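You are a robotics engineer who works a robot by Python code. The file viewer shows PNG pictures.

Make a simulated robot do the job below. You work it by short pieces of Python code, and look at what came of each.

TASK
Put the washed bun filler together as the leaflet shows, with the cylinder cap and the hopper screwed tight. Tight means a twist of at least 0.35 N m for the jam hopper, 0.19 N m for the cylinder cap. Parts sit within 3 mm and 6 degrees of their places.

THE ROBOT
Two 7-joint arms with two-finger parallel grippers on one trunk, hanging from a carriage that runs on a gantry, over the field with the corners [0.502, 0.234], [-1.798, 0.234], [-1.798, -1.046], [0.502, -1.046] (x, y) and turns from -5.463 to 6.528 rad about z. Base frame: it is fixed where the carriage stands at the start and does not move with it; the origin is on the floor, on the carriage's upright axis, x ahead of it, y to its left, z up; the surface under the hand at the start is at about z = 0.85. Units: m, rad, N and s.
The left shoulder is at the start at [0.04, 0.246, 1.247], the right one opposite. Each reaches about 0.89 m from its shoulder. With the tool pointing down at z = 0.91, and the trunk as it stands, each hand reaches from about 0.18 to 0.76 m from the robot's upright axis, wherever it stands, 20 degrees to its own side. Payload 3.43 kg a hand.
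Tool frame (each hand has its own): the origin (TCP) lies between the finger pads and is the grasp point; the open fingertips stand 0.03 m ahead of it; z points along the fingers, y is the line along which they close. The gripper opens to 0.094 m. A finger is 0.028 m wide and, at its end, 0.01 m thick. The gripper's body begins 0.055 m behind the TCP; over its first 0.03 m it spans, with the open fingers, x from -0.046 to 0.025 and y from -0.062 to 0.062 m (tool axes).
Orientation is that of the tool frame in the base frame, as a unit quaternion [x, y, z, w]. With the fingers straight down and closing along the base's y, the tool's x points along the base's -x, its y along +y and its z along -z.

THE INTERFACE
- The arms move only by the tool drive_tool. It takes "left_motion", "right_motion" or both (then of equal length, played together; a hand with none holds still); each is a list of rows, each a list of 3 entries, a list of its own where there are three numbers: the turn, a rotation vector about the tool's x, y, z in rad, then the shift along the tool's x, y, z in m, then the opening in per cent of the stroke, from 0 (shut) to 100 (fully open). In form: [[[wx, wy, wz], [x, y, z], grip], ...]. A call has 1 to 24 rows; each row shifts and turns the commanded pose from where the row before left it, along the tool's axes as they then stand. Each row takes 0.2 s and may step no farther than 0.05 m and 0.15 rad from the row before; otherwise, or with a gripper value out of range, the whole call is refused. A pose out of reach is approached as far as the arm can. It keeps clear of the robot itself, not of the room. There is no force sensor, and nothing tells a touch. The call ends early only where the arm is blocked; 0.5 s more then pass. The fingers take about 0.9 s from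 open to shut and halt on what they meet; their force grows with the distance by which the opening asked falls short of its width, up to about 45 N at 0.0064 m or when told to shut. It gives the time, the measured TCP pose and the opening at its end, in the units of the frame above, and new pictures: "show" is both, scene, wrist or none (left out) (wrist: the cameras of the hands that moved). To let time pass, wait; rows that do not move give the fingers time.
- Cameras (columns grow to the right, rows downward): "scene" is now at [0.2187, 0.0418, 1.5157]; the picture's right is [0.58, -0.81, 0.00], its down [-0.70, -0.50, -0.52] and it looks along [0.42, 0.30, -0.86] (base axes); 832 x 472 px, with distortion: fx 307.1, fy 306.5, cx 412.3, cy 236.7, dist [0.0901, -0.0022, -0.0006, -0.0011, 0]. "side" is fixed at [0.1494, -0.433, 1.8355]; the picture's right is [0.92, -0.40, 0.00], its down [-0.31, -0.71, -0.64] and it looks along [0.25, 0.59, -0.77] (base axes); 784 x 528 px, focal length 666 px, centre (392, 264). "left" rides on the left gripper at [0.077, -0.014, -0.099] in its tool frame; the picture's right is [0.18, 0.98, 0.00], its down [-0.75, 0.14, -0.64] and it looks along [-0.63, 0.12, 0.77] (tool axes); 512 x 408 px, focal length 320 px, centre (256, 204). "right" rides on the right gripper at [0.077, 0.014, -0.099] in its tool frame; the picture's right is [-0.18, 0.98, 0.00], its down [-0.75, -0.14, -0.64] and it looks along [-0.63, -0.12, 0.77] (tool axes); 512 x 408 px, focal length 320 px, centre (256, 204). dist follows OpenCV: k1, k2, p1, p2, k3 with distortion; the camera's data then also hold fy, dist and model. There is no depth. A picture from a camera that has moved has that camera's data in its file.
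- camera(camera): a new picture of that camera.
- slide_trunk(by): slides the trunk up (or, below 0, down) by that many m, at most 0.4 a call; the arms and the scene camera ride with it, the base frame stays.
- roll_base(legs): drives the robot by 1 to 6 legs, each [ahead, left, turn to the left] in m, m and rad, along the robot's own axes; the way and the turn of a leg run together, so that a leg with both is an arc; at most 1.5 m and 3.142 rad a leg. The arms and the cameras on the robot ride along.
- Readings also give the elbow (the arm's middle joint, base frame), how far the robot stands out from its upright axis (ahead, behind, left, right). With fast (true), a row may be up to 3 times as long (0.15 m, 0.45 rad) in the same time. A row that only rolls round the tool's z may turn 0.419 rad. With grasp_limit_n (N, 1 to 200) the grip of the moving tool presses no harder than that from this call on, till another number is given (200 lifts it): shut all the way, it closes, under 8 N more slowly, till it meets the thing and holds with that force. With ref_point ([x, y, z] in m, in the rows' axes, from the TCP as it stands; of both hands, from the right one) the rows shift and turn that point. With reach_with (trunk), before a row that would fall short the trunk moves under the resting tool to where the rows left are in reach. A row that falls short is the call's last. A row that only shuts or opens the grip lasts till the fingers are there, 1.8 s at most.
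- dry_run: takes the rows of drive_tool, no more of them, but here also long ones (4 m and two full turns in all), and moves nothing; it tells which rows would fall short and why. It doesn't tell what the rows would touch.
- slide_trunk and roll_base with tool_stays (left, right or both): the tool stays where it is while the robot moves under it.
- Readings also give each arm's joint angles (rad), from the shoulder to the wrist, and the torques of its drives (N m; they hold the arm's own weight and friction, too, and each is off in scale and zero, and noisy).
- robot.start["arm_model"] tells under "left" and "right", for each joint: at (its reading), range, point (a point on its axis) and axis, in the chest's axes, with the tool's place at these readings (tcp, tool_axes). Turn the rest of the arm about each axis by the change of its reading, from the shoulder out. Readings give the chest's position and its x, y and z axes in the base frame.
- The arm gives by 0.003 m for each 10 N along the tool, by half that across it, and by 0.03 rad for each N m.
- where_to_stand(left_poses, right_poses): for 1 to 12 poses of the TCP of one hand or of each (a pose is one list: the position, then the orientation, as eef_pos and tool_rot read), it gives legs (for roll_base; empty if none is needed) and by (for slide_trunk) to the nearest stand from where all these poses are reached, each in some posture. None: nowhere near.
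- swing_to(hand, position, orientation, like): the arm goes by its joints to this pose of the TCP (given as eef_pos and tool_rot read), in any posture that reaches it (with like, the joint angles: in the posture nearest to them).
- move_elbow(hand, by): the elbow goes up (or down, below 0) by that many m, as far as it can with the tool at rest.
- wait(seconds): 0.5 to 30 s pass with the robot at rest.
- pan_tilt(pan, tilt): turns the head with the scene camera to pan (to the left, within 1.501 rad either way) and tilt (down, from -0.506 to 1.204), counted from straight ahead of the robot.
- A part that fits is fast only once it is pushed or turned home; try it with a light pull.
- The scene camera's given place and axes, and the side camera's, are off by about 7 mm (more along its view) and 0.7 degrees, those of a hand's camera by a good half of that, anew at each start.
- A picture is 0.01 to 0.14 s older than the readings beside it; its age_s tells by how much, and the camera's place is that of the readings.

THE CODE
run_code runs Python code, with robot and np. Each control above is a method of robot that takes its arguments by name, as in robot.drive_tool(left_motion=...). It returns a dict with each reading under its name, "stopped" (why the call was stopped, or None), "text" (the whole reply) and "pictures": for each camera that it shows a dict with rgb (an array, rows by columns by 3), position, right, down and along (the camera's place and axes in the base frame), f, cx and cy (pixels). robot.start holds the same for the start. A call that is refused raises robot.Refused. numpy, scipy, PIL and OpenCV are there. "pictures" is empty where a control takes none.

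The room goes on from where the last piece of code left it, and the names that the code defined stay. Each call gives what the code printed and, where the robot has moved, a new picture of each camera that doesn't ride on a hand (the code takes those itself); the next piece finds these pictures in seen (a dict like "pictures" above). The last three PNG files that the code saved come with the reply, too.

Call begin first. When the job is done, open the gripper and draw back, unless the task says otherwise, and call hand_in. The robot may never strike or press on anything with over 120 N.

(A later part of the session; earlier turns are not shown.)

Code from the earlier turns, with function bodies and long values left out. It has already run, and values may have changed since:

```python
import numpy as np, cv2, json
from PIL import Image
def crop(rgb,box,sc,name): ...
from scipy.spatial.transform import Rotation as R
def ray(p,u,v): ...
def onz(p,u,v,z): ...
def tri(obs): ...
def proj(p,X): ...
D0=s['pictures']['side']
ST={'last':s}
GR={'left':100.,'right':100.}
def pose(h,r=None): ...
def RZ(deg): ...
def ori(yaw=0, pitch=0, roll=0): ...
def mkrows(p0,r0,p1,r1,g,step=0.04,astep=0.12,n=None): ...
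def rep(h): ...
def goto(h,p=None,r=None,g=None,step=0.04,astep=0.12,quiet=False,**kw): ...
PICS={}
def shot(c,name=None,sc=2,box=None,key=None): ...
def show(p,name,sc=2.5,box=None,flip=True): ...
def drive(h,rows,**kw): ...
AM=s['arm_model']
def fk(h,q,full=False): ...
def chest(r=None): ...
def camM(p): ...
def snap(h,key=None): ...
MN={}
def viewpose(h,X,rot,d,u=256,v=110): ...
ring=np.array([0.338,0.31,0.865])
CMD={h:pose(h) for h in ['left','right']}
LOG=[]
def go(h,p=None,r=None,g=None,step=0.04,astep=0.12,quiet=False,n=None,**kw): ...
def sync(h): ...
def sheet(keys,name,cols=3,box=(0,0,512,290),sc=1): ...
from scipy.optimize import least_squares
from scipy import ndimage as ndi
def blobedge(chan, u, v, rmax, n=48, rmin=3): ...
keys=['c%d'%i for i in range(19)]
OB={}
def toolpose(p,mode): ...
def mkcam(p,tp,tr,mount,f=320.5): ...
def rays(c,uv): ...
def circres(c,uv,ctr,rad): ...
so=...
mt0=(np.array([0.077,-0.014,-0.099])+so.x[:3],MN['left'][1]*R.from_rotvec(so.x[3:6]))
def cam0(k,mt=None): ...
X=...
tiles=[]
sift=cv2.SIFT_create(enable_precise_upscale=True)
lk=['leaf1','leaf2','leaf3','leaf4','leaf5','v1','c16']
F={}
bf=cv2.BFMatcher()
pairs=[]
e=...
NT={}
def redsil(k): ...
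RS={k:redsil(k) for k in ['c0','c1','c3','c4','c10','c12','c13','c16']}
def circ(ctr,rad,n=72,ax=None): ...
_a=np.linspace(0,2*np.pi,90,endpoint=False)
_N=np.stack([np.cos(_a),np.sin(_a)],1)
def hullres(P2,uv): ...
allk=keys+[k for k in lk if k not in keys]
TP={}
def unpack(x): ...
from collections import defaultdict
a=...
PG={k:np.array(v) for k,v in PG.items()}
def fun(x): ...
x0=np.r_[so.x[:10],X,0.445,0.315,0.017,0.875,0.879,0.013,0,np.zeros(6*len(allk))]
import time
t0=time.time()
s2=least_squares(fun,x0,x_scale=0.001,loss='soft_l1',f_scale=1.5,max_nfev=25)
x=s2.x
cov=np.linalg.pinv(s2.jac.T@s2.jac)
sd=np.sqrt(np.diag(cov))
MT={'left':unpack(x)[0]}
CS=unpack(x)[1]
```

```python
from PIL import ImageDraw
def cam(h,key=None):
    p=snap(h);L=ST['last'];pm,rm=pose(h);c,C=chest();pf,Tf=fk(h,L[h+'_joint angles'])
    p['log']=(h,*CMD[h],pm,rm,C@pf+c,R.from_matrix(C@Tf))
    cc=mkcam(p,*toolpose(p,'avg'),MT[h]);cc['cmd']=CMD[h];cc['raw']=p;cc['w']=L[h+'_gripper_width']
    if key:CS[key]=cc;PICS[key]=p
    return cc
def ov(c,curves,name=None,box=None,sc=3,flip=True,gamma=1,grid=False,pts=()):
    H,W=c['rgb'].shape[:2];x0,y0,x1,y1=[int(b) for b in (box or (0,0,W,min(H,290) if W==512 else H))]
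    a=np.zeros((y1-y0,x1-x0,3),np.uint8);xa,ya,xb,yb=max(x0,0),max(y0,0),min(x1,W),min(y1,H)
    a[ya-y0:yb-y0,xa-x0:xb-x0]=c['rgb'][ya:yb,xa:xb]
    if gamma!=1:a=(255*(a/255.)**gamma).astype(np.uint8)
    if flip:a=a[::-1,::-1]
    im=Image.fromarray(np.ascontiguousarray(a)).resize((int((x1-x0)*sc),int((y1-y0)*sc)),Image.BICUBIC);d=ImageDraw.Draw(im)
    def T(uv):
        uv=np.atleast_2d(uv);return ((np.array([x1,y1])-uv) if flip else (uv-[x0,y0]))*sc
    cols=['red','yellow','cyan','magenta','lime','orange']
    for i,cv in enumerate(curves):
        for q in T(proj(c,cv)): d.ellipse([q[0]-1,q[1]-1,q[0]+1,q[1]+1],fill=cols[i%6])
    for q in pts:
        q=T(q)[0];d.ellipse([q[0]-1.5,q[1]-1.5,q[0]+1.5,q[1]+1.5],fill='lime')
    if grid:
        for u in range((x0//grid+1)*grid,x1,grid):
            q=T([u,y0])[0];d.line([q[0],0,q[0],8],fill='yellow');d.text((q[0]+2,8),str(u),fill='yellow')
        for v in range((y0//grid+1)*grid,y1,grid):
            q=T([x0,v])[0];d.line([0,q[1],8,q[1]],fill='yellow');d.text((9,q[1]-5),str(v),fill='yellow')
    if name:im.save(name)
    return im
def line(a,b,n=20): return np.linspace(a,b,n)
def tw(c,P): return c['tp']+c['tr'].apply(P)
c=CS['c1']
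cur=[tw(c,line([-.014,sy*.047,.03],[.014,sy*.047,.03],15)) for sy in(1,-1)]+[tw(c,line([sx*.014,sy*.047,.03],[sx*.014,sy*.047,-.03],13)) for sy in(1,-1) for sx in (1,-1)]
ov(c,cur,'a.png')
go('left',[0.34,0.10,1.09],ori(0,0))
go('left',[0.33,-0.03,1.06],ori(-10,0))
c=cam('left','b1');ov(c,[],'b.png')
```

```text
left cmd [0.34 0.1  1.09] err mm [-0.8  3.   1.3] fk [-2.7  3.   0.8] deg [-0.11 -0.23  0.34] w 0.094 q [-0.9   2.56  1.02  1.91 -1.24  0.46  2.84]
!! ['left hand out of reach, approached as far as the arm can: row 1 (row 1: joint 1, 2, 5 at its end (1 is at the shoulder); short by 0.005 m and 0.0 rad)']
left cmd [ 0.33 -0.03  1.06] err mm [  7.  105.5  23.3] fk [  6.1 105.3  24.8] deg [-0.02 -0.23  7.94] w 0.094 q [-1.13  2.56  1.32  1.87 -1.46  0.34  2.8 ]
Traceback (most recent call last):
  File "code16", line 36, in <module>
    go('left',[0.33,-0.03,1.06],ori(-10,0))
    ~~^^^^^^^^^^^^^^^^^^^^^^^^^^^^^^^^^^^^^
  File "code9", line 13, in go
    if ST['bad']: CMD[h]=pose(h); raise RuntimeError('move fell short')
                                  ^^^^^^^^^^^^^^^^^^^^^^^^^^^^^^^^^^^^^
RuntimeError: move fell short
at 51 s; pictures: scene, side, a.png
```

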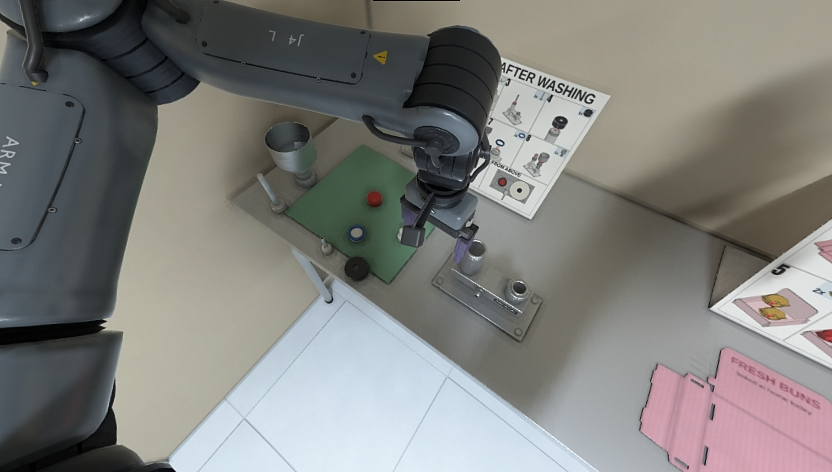

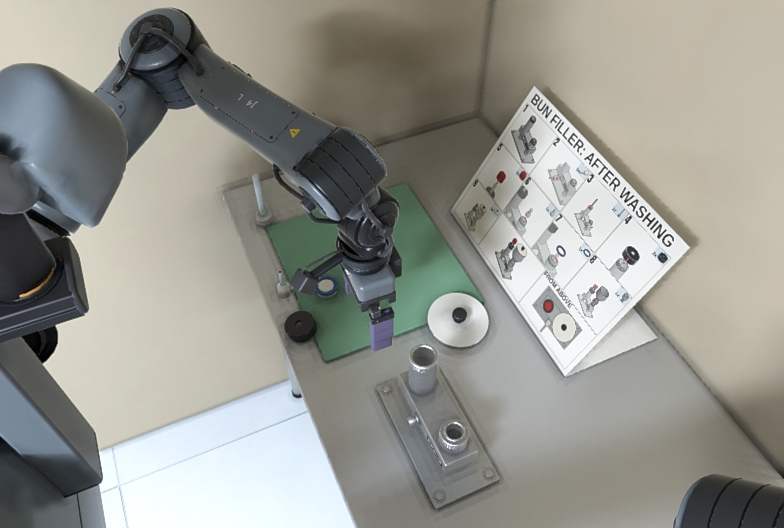

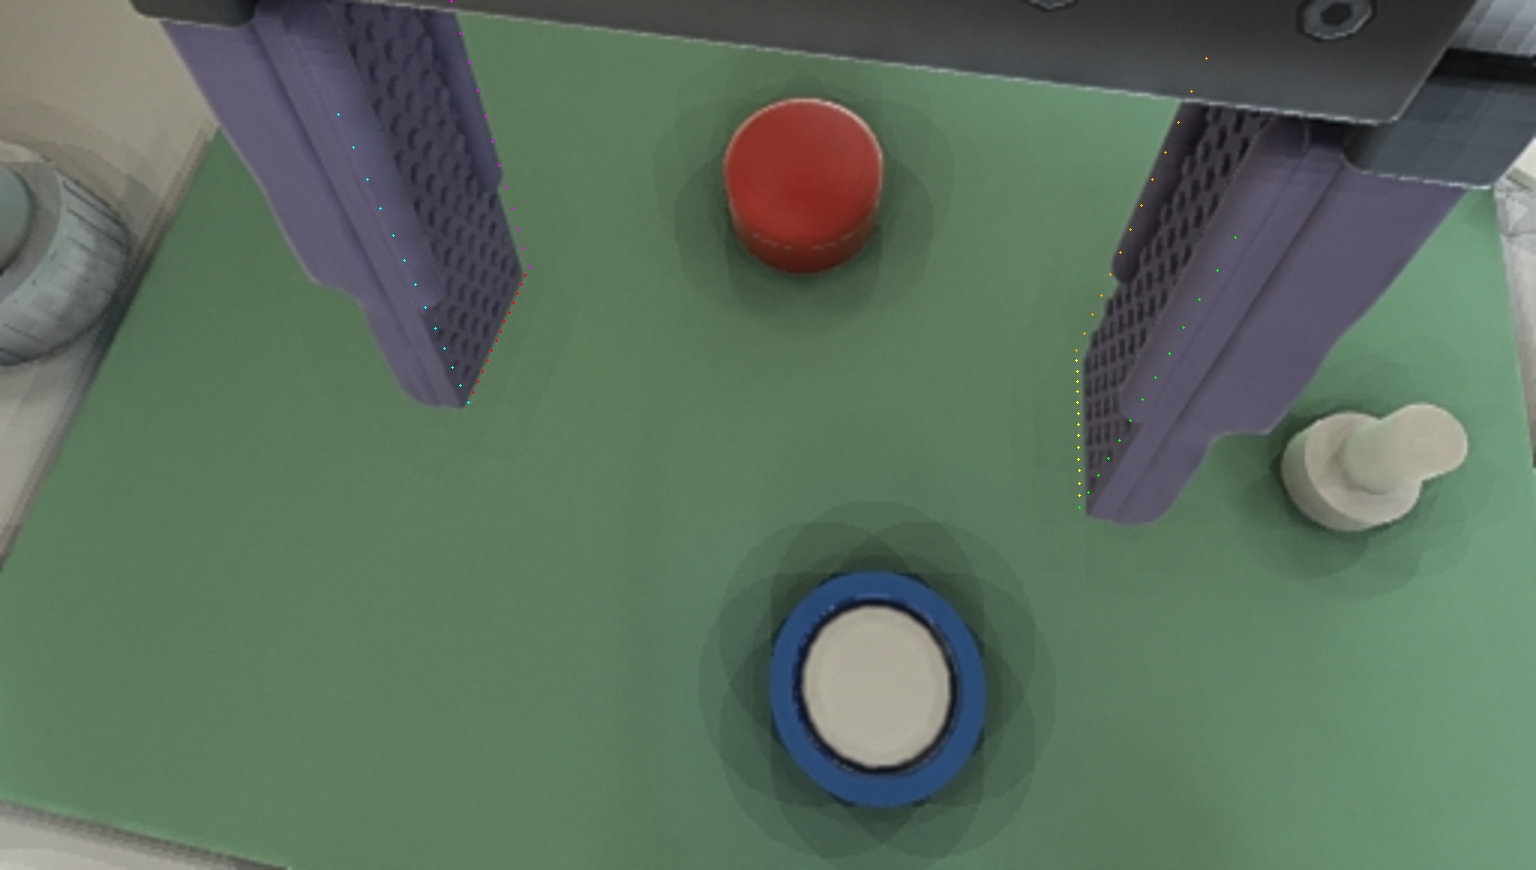

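```python
def ik(h,p,r,q0,base,w=0.02):
    rg=np.array(AM[h]['range']);mid=rg.mean(1);half=(rg[:,1]-rg[:,0])/2
    pt=np.array(p)-base;Rt=r.as_matrix()
    def f(q):
        t,T=fk(h,q);u=(q-mid)/half
        return np.r_[(t-pt)*10,R.from_matrix(T@Rt.T).as_rotvec()*3,w*u[:6]**5]
    so=least_squares(f,np.clip(q0,rg[:,0]+1e-3,rg[:,1]-1e-3),bounds=(rg[:,0],rg[:,1]),max_nfev=60)
    q=so.x;return q,np.linalg.norm(so.fun[:6]),np.min(np.minimum(q-rg[:,0],rg[:,1]-q)[:6])
fam={'f1':np.array([-0.8,2.2,0.5,1.9,-1,0.3,0.5]),'f2':np.array([2.3,0.7,-2.3,1.7,-1.2,0.3,0.5])}
T={'inlet1.1':([0.4,-0.09,1.12],ori(-90)),'inlet.93':([0.4,-0.09,0.94],ori(-90)),'cyl1.15':([0.4,0.02,1.15],ori(-90)),'cyl1.0':([0.4,0.02,1.0],ori(-90)),'spig':([0.33,-0.035,0.91],ori(0,50)),'hopper':([0.39,0.51,1.0],ori(-90)),'cap':([0.265,0.23,0.88],ori(-90)),'lid':([0.52,0.13,0.89],ori(-90)),'rod':([0.285,0.5,0.96],ori(-90))}
for base in ([-0.128,-0.08,1.247],[-0.128,-0.2,1.247],[-0.128,-0.2,1.40],[-0.128,-0.33,1.3]):
  for fn,q0 in fam.items():
    out=[]
    for k,(p,r) in T.items():
        qq=q0.copy()
        if k=='spig':qq[6]=2.4
        q,e,m=ik('left',p,r,qq,np.array(base));out.append('%s %.2f%s'%(k,m,'!' if e>0.01 else ''))
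    print(base,fn,' | '.join(out))
```

```text
[-0.128, -0.08, 1.247] f1 inlet1.1 0.00! | inlet.93 0.00! | cyl1.15 0.00! | cyl1.0 0.00! | spig 0.00! | hopper 0.23 | cap 0.11 | lid 0.00! | rod 0.48
[-0.128, -0.08, 1.247] f2 inlet1.1 0.33 | inlet.93 0.33 | cyl1.15 0.30 | cyl1.0 0.33 | spig 0.42 | hopper 0.13 | cap 0.27 | lid 0.28 | rod 0.07
[-0.128, -0.2, 1.247] f1 inlet1.1 0.00! | inlet.93 0.00! | cyl1.15 0.00! | cyl1.0 0.00! | spig 0.00! | hopper 0.03 | cap 0.28 | lid 0.00! | rod 0.37
[-0.128, -0.2, 1.247] f2 inlet1.1 0.30 | inlet.93 0.33 | cyl1.15 0.23 | cyl1.0 0.28 | spig 0.27 | hopper 0.00! | cap 0.23 | lid 0.27 | rod 0.10
[-0.128, -0.2, 1.4] f1 inlet1.1 0.00! | inlet.93 0.00! | cyl1.15 0.00! | cyl1.0 0.00! | spig 0.00! | hopper 0.00! | cap 0.00! | lid 0.00! | rod 0.00!
[-0.128, -0.2, 1.4] f2 inlet1.1 0.33 | inlet.93 0.36 | cyl1.15 0.28 | cyl1.0 0.33 | spig 0.50 | hopper 0.00! | cap 0.48 | lid 0.00! | rod 0.37
[-0.128, -0.33, 1.3] f1 inlet1.1 0.00 | inlet.93 0.00! | cyl1.15 0.11 | cyl1.0 0.09 | spig 0.00! | hopper 0.00! | cap 0.15 | lid 0.00! | rod 0.00!
[-0.128, -0.33, 1.3] f2 inlet1.1 0.25 | inlet.93 0.31 | cyl1.15 0.16 | cyl1.0 0.25 | spig 0.35 | hopper 0.00! | cap 0.33 | lid 0.00! | rod 0.00!
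at 51 s; pictures: none, as the robot has not moved
```

```python
r=robot.pan_tilt(pan=-0.7,tilt=0.6);ST['last']=r;show(r['pictures']['scene'],'a.png',1.5,flip=False);PICS['sr']=r['pictures']['scene']
r=robot.pan_tilt(pan=0.45,tilt=0.95);ST['last']=r
print(onz(D0,222,190,0.85),onz(D0,478,121,0.85),onz(D0,713,395,0.85),onz(D0,355,525,0.85))
qa=np.array(ST['last']['left_joint angles']);c_,C_=chest()
qb,e,m=ik('left',[0.36,0.25,1.2],ori(-10),np.r_[fam['f2'][:6],2.4],c_);print(qa,qb,e,m)
for t in np.linspace(0,1,9):
    tcp,T_,P,A=fk('left',qa+(qb-qa)*t,True);print(tcp+c_,P[3]+c_,P[4]+c_)
```

```text
[0.2245 0.6448 0.85  ] [0.83   0.6335 0.85  ] [ 0.8483 -0.1527  0.85  ] [ 0.2292 -0.1139  0.85  ]
[-1.134  2.564  1.321  1.871 -1.456  0.344  2.803] [ 2.5916  0.6525 -2.4636  1.6899 -1.3519  0.7246  2.1547] 0.0002645514016228962 0.10198695809742109
[0.3356 0.0762 1.0843] [0.1875 0.3254 1.367 ] [0.3099 0.069  1.3479]
[0.3525 0.2688 1.1551] [0.0826 0.3967 1.4296] [0.3033 0.2179 1.4094]
[0.3    0.4037 1.1747] [-0.0239  0.455   1.4144] [0.247  0.3683 1.4297]
[0.26   0.4416 1.1263] [-0.0812  0.4926  1.3414] [0.1998 0.4667 1.3797]
[0.2736 0.3873 1.0699] [-0.0656  0.505   1.2612] [0.2149 0.4824 1.305 ]
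[0.3112 0.2861 1.0548] [0.0055 0.4924 1.2268] [0.2775 0.4217 1.2728]
[0.3358 0.2014 1.0751] [0.0839 0.459  1.2639] [0.3318 0.3239 1.3014]
[0.3508 0.1844 1.1156] [0.1185 0.4115 1.3599] [0.3467 0.2411 1.365 ]
[0.36 0.25 1.2 ] [0.0797 0.356  1.4738] [0.3244 0.2124 1.4486]
at 55 s; pictures: scene, side, a.png
```

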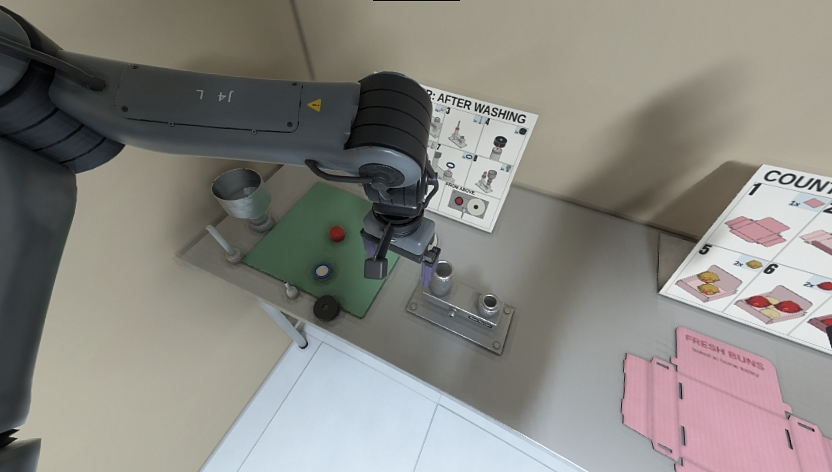

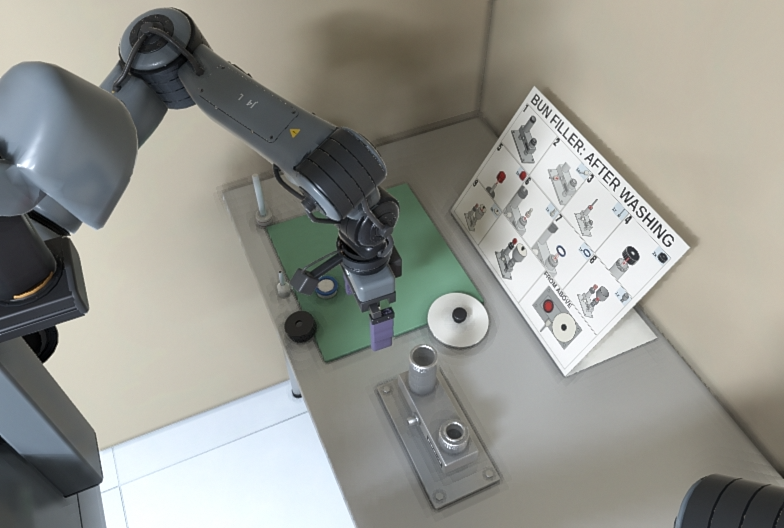

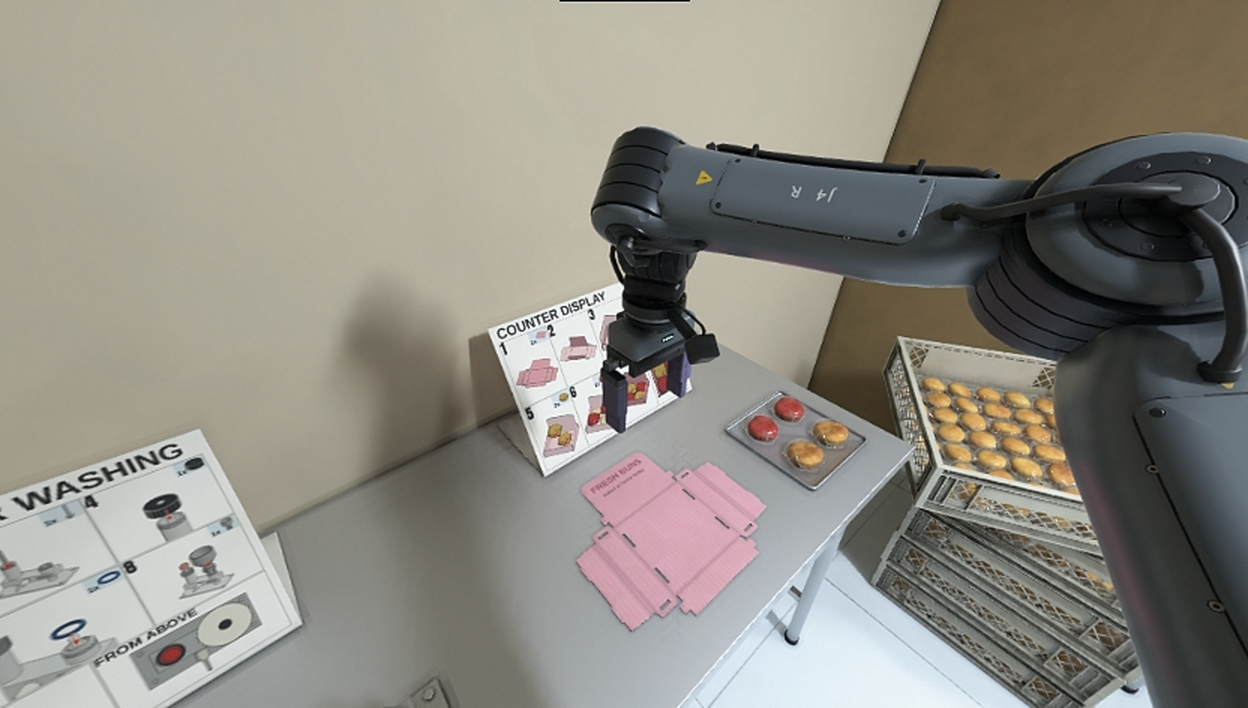

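```python
go('left',[0.34,0.22,1.2],ori(-10))
r=robot.roll_base(legs=[[0,-0.12,0]]);ST['last']=r
r=robot.swing_to(hand='left',position=[0.36,0.08,1.2],orientation=ori(-10).as_quat().tolist(),like=qb.tolist());ST['last']=r;print(r['text'])
r=robot.roll_base(legs=[[0,0.12,0]]);ST['last']=r
sync('left');sync('right');rep('left');print(r['chest position'])
```

```text
left cmd [0.34 0.22 1.2 ] err mm [ 0.6 -0.5  3.1] fk [ 1.3 -1.   2.5] deg [-0.43  0.38  0.13] w 0.094 q [-0.52  2.49  0.72  1.79 -1.33  0.74  2.27]
clock: 65.3
left_eef_pos: [0.3612, 0.0791, 1.2005]
left_tool_rot: [0.085, 0.996, -0.001, -0.001]
left_gripper_width: 0.094
left_joint angles: [2.555, 0.595, -2.377, 1.719, -1.33, 0.737, 2.286]
left_joint torques: [17.74, -2.7, 6.14, -5.58, -0.13, -0.07, -0.02]
left_elbow: [0.0923, 0.2162, 1.4755]
right_eef_pos: [0.4088, -0.5846, 1.1939]
right_tool_rot: [0.003, 1.0, 0.0, 0.001]
right_gripper_width: 0.0937
right_joint angles: [2.428, 0.627, -2.435, 1.365, -1.464, 0.696, 2.047]
right_joint torques: [21.66, -8.18, 8.06, -4.3, -0.05, -0.05, 0.02]
right_elbow: [0.117, -0.631, 1.447]
trunk travel left (down, up): [-0.4, 0.381]
robot x, y, heading: [-0.1302, -0.2038, -0.001]
stands out: [0.59, 0.094, 0.502, 0.511]
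chest position: [-0.1288, -0.2018, 1.2456]
chest axes: [[1.0, -0.0025, 0.0001], [0.0025, 1.0, -0.0001], [-0.0001, 0.0001, 1.0]]
head pan, tilt: [0.449, 0.948]
left pos [0.3612 0.1995 1.1999] ypr [-9.76 -0.23 -0.02] w 0.094 q [2.555, 0.595, -2.377, 1.721, -1.332, 0.737, 2.286] t 66.8
[-0.1281, -0.0817, 1.2451]
at 67 s; pictures: scene, side
```

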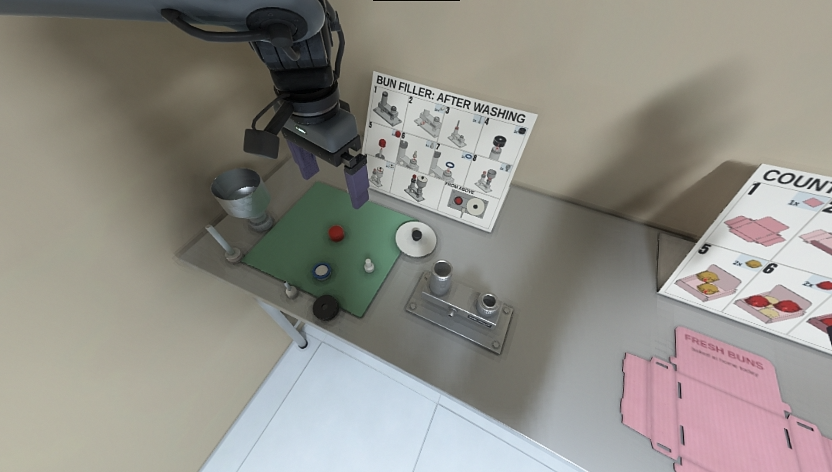

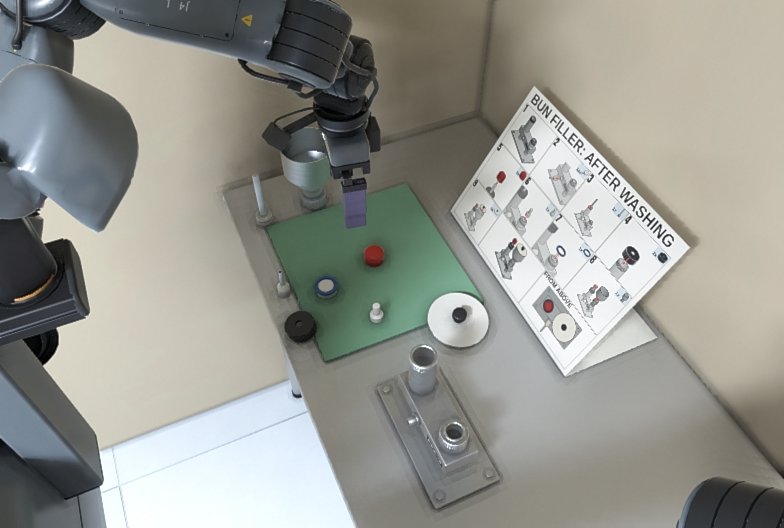

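```python
views=[('b1',[0.36,0.01,1.09],ori(0,0)),('b2',[0.37,-0.09,1.07],ori(0,-10)),('b3',[0.31,-0.04,1.03],ori(0,15)),('b4',[0.29,-0.04,0.97],ori(0,35)),('b5',[0.29,-0.04,0.925],ori(0,50))]
for k,P,ro in views:
    go('left',P,ro);cam('left',k)
sheet(['b1','b2','b3','b4'],'a.png',cols=2,sc=1.6);ov(CS['b5'],[],'b.png',grid=20)
```

```text
left cmd [0.36 0.01 1.09] err mm [-3.7 -0.9  0.6] fk [-3.1 -1.1 -1.6] deg [0.11 0.   0.11] w 0.094 q [ 2.19  0.32 -2.08  1.75 -1.18  0.52  2.96]
left cmd [ 0.37 -0.09  1.07] err mm [-1.5 -3.2  0.5] fk [-2.  -2.3  0.5] deg [ 0.   -0.02  0.  ] w 0.094 q [ 2.06 -0.02 -2.07  1.34 -1.25  0.76  2.88]
!! ['left hand out of reach, approached as far as the arm can: row 3 (row 3: joint 5, 7 at its end (1 is at the shoulder); short by 0.022 m and 0.122 rad)']
left cmd [ 0.31 -0.04  1.03] err mm [ 29.1 -25.3  19.2] fk [ 29.7 -24.7  19.5] deg [-0.08 12.36 -0.24] w 0.094 q [ 1.86  0.22 -1.71  1.67 -1.46  0.22  3.01]
Traceback (most recent call last):
  File "code20", line 4, in <module>
    go('left',P,ro);cam('left',k)
    ~~^^^^^^^^^^^^^
  File "code9", line 13, in go
    if ST['bad']: CMD[h]=pose(h); raise RuntimeError('move fell short')
                                  ^^^^^^^^^^^^^^^^^^^^^^^^^^^^^^^^^^^^^
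RuntimeError: move fell short
at 70 s; pictures: scene, side
```

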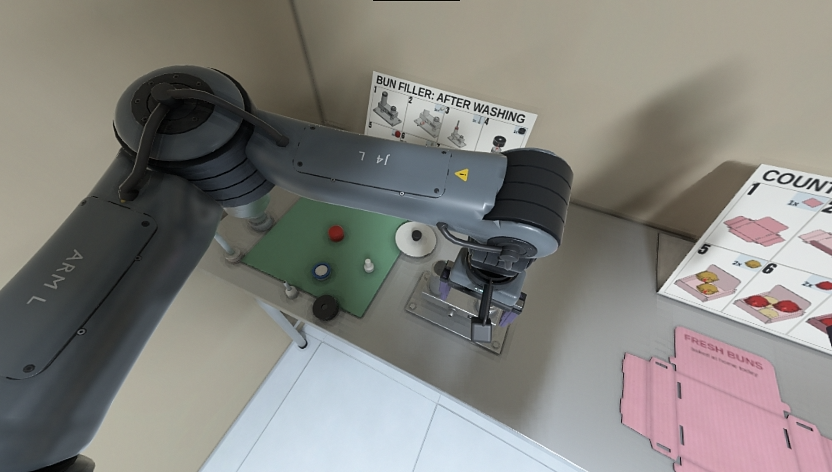

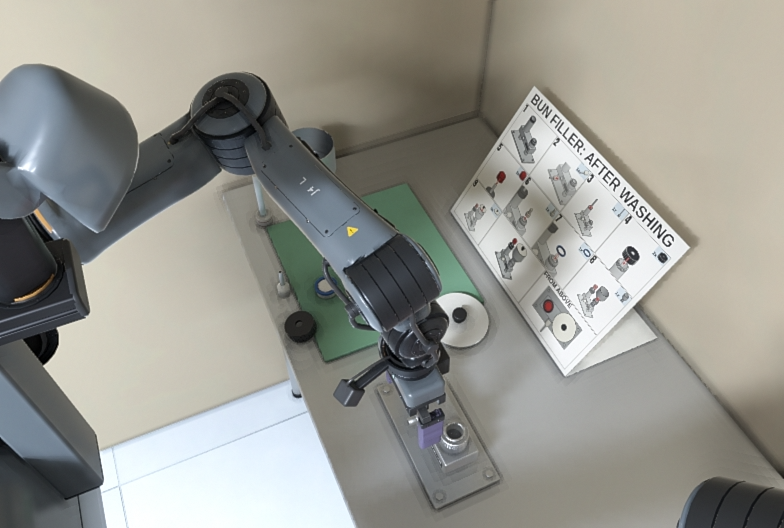

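```python
sheet(['b1','b2'],'a.png',cols=1,sc=2.5)
for by in (-0.08,-0.2,-0.3,-0.4):
  for bx in (-0.128,-0.22):
    for P,ro in [([0.33,-0.04,0.91],ori(0,50)),([0.29,-0.04,0.97],ori(0,35))]:
        q,e,m=ik('left',P,ro,np.r_[fam['f2'][:6],2.4],np.array([bx,by,1.247]));print(bx,by,np.round(q,2),round(e,3),round(m,2))
```

```text
-0.128 -0.08 [ 0.76  0.53 -1.33  2.09 -0.48 -1.54  1.84] 0.0 0.43
-0.128 -0.08 [ 1.31  0.49 -1.51  2.12 -1.47 -0.81  3.  ] 0.627 0.0
-0.22 -0.08 [ 0.94  0.45 -1.31  1.81 -0.79 -1.31  2.11] 0.0 0.68
-0.22 -0.08 [ 1.45  0.36 -1.57  1.85 -1.47 -0.72  3.  ] 0.125 0.0
-0.128 -0.2 [ 1.17  0.85 -1.68  2.23 -0.81 -1.28  2.43] 0.0 0.28
-0.128 -0.2 [ 1.37  0.82 -1.54  2.35 -1.47 -0.78  3.  ] 0.243 0.0
-0.22 -0.2 [ 1.18  0.8  -1.61  1.97 -0.64 -1.09  2.18] 0.0 0.54
-0.22 -0.2 [ 1.78  0.65 -1.99  2.09 -1.13 -0.59  2.94] 0.0 0.34
-0.128 -0.3 [ 0.68  1.23 -1.3   2.29 -0.12 -1.05  1.59] 0.0 0.23
-0.128 -0.3 [ 1.7   1.12 -1.91  2.43 -1.16 -0.71  2.76] 0.0 0.08
-0.22 -0.3 [ 0.84  1.06 -1.26  2.02 -0.41 -0.93  1.75] 0.0 0.49
-0.22 -0.3 [ 1.62  1.03 -1.79  2.13 -1.08 -0.61  2.55] 0.0 0.39
-0.128 -0.4 [ 0.47  1.48 -1.1   2.23 -0.09 -0.74  1.59] 0.0 0.28
-0.128 -0.4 [ 0.94  1.53 -1.14  2.37 -0.97 -0.58  2.22] 0.0 0.15
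-0.22 -0.4 [ 0.75  1.27 -1.18  1.97 -0.33 -0.68  1.67] 0.0 0.54
-0.22 -0.4 [ 1.37  1.31 -1.51  2.08 -0.98 -0.51  2.17] 0.0 0.44
at 70 s; pictures: a.png
```

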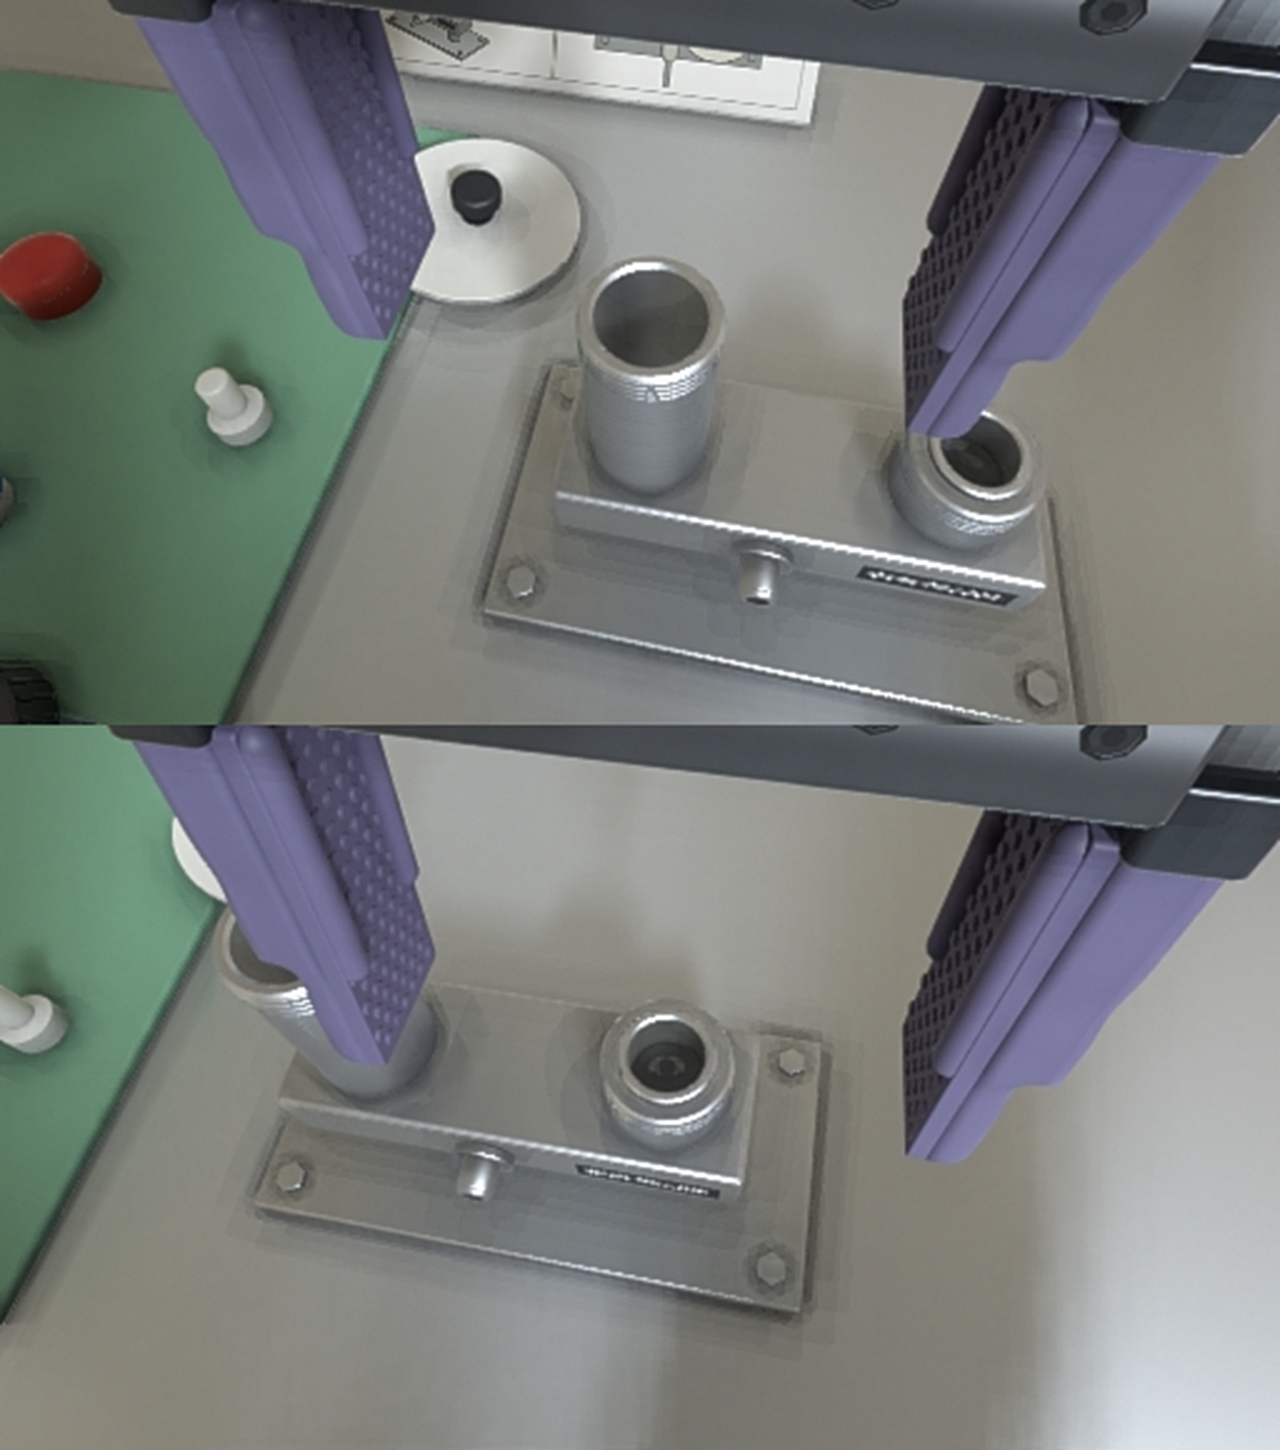

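```python
go('left',[0.36,-0.05,1.10],ori(-30,0))
views=[('b3',[0.40,0.03,1.08],ori(-90,0)),('b4',[0.40,-0.06,1.06],ori(-90,-5)),('b5',[0.43,-0.07,1.06],ori(-180,0)),('b6',[0.40,0.01,1.09],ori(-180,-10)),('b7',[0.40,-0.10,1.07],ori(-270,5)),('b8',[0.40,-0.02,1.09],ori(-270,-10))]
for k,P,ro in views:
    go('left',P,ro);cam('left',k)
sheet(['b%d'%i for i in range(3,9)],'a.png',cols=2,sc=1.6)
go('left',[0.40,-0.02,1.12],ori(-150,0))
go('left',[0.40,0.05,1.12],ori(-20,0))
r=robot.roll_base(legs=[[-0.09,-0.20,0]]);ST['last']=r;sync('left');sync('right');rep('left');print(r['chest position'])
```

```text
left cmd [ 0.36 -0.05  1.1 ] err mm [ 1.  -0.9  1.2] fk [2.3 0.5 0.7] deg [-0.19  0.17 -0.27] w 0.094 q [ 2.14  0.18 -1.98  1.61 -1.25  0.55  2.44]
left cmd [0.4  0.03 1.08] err mm [ 1.5 -0.9  0.2] fk [ 1.7  0.7 -1.2] deg [-0.    0.16 -0.08] w 0.094 q [ 2.22  0.26 -2.26  1.61 -1.05  0.61  1.3 ]
left cmd [ 0.4  -0.06  1.06] err mm [ 0.2  0.1 -0.8] fk [ 1.3  1.  -2. ] deg [ 0.27  0.41 -0.06] w 0.094 q [ 2.13 -0.03 -2.22  1.4  -1.12  0.65  1.36]
left cmd [ 0.43 -0.07  1.06] err mm [ 0.5 -1.8  1.6] fk [ 1.1 -2.2  2.1] deg [-0.11  0.11 -0.11] w 0.094 q [ 2.12 -0.04 -2.27  1.3  -1.    0.72 -0.22]
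left cmd [0.4  0.01 1.09] err mm [ 1.8 -1.3  0.7] fk [ 1.7 -2.   3.3] deg [-0.08  0.13 -0.35] w 0.094 q [ 2.28  0.26 -2.23  1.73 -0.99  0.43 -0.15]
left cmd [ 0.4  -0.1   1.07] err mm [ 1.5 -0.7  0. ] fk [ 0.6  0.1 -0.5] deg [-0.06  0.41 -0.06] w 0.094 q [ 2.17 -0.15 -2.26  1.32 -1.05  0.75 -1.72]
left cmd [ 0.4  -0.02  1.09] err mm [ 0.7 -0.2  1.5] fk [ 0.1 -1.9  1.4] deg [ 0.1  -0.02 -0.24] w 0.094 q [ 2.2   0.27 -2.19  1.61 -0.92  0.63 -1.75]
left cmd [ 0.4  -0.02  1.12] err mm [ 0.9 -0.8 -0.2] fk [ 0.6 -1.6  0.7] deg [ 0.11  0.03 -0.2 ] w 0.094 q [ 2.18  0.17 -2.08  1.47 -1.24  0.64  0.2 ]
left cmd [0.4  0.05 1.12] err mm [ 2.5 -1.7  0.6] fk [ 1.2 -1.5  1.2] deg [-0.07  0.25  0.08] w 0.094 q [ 2.21  0.33 -2.13  1.57 -1.26  0.61  2.39]
left pos [ 0.3126 -0.1561  1.1208] ypr [-20.15  -0.21  -0.15] w 0.094 q [2.213, 0.333, -2.126, 1.567, -1.257, 0.606, 2.382] t 94.3
[-0.2167, -0.2875, 1.2458]
at 94 s; pictures: scene, side, a.png
```

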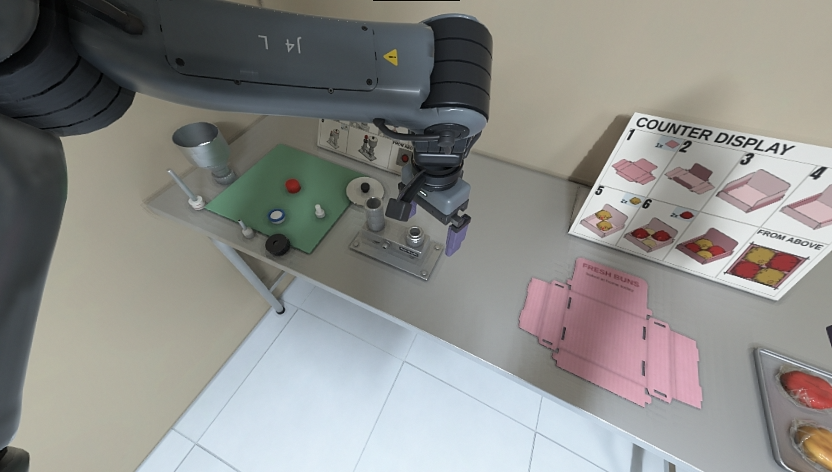

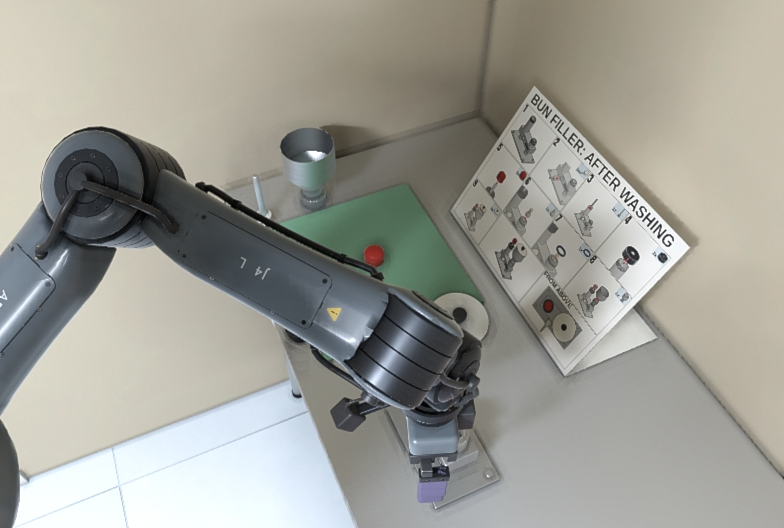

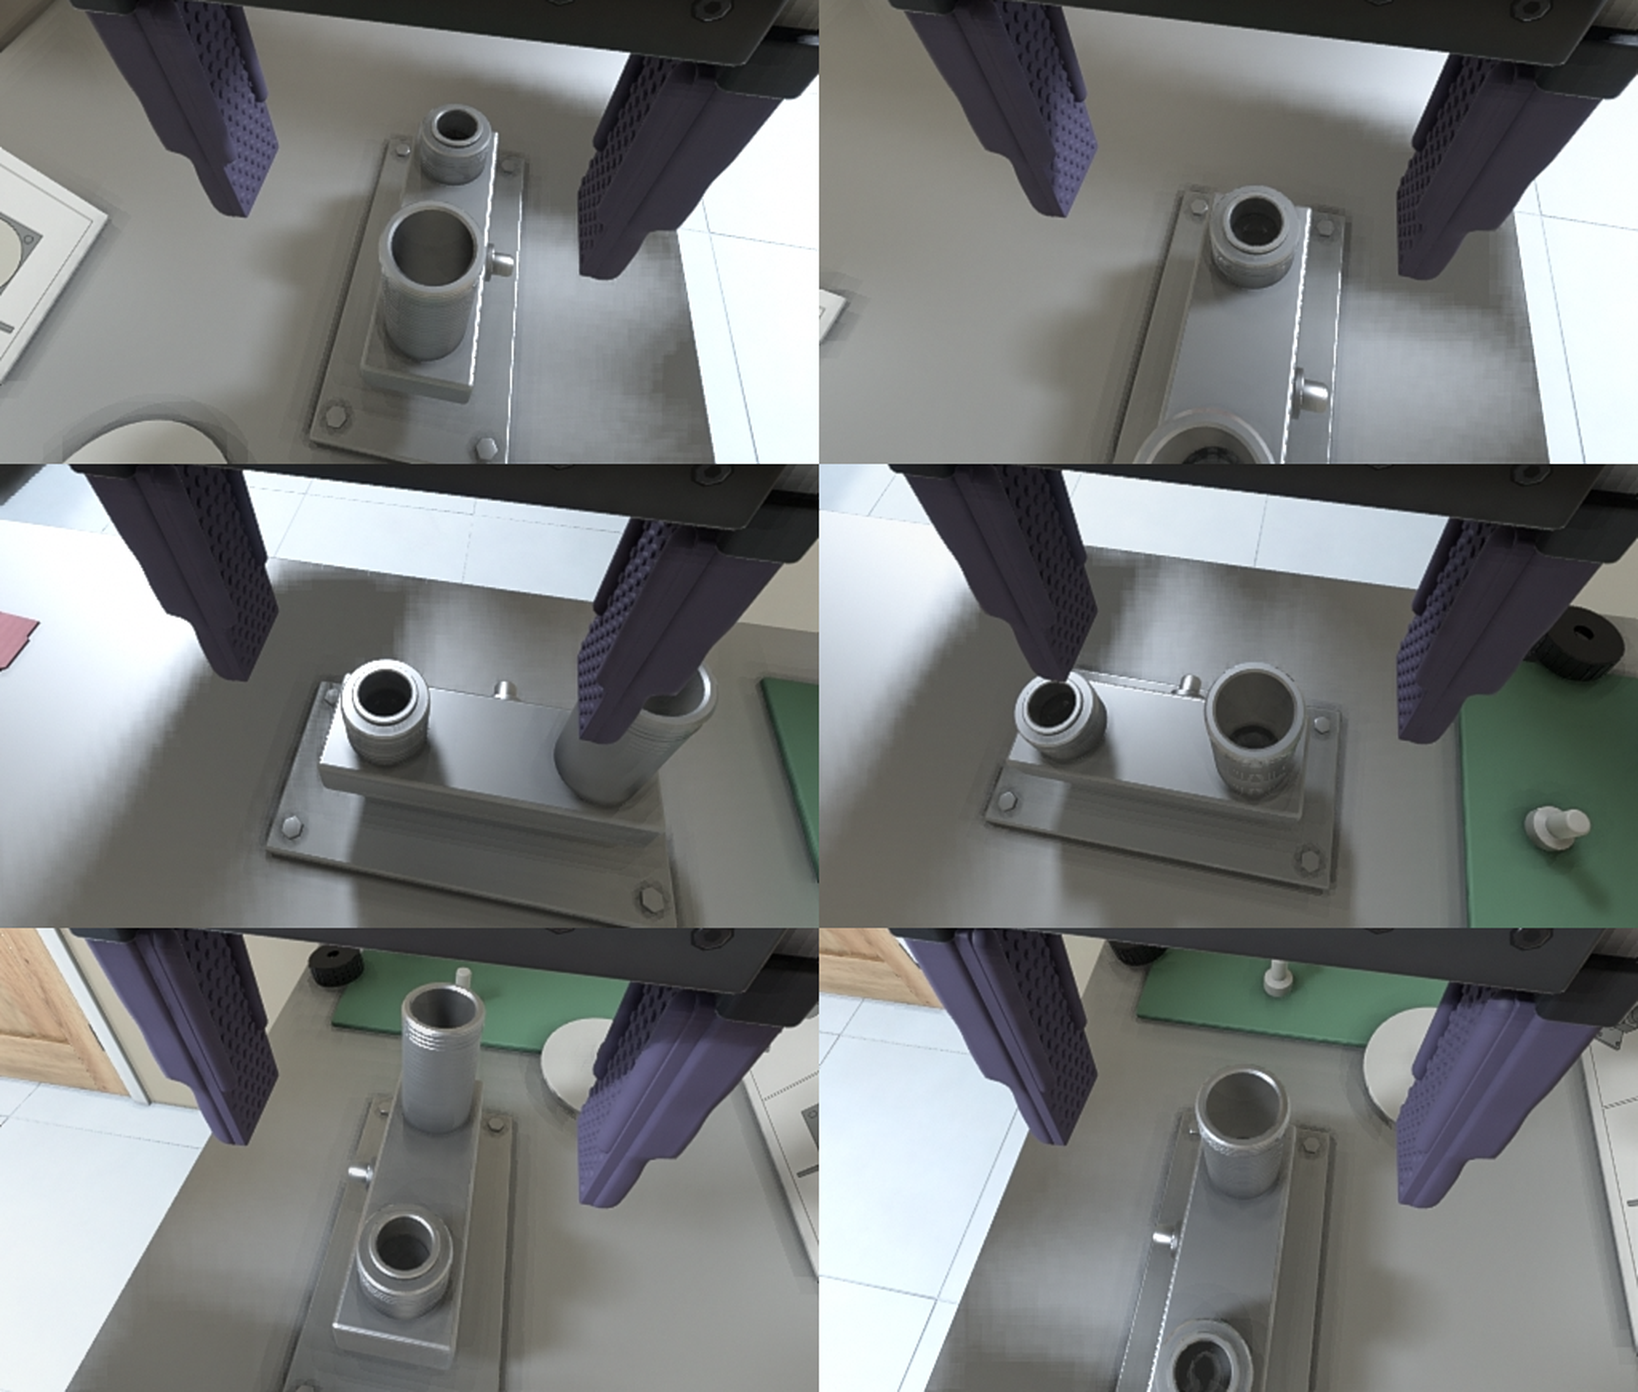

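```python
def dry(h,wps):
    p0,r0=CMD[h];rows=[]
    for P,ro in wps:
        P=np.array(P,float);rows+=mkrows(p0,r0,P,ro,GR[h],n=1) if (r0.inv()*ro).magnitude()<0.01 else mkrows(p0,r0,P,ro,GR[h],step=0.1,astep=0.3);p0,r0=P,ro
    t=robot.dry_run(**{h+'_motion':rows})['text']
    return t
views=[('b9',[0.31,-0.04,1.04],ori(0,15)),('b10',[0.29,-0.04,0.98],ori(0,35)),('b11',[0.28,-0.04,0.935],ori(0,50))]
t=dry('left',[v[1:] for v in views]);print(t)
if 'every row' in t:
    for k,P,ro in views:
        go('left',P,ro);cam('left',k)
    sheet(['b9','b10'],'a.png',cols=1,sc=2.5);ov(CS['b11'],[],'b.png',grid=20)
```

```text
every row is in reach
left cmd [ 0.31 -0.04  1.04] err mm [ 0.  -1.4  0. ] fk [ 0.9 -1.7 -0. ] deg [-0.03 -0.29  0.23] w 0.094 q [ 2.12  0.75 -2.16  1.9  -1.14  0.07  2.69]
left cmd [ 0.29 -0.04  0.98] err mm [-0.2 -1.2  0.4] fk [ 0.   0.  -0.1] deg [ 0.07 -0.02  0.14] w 0.094 q [ 1.9   0.93 -2.11  2.16 -0.99 -0.55  2.69]
left cmd [ 0.28  -0.04   0.935] err mm [-0.4  0.   0. ] fk [ 0.7  0.1 -0.1] deg [ 0.52 -0.16  0.24] w 0.094 q [ 1.65  1.04 -2.17  2.22 -0.43 -0.99  2.24]
at 98 s; pictures: scene, side, a.png, b.png
```

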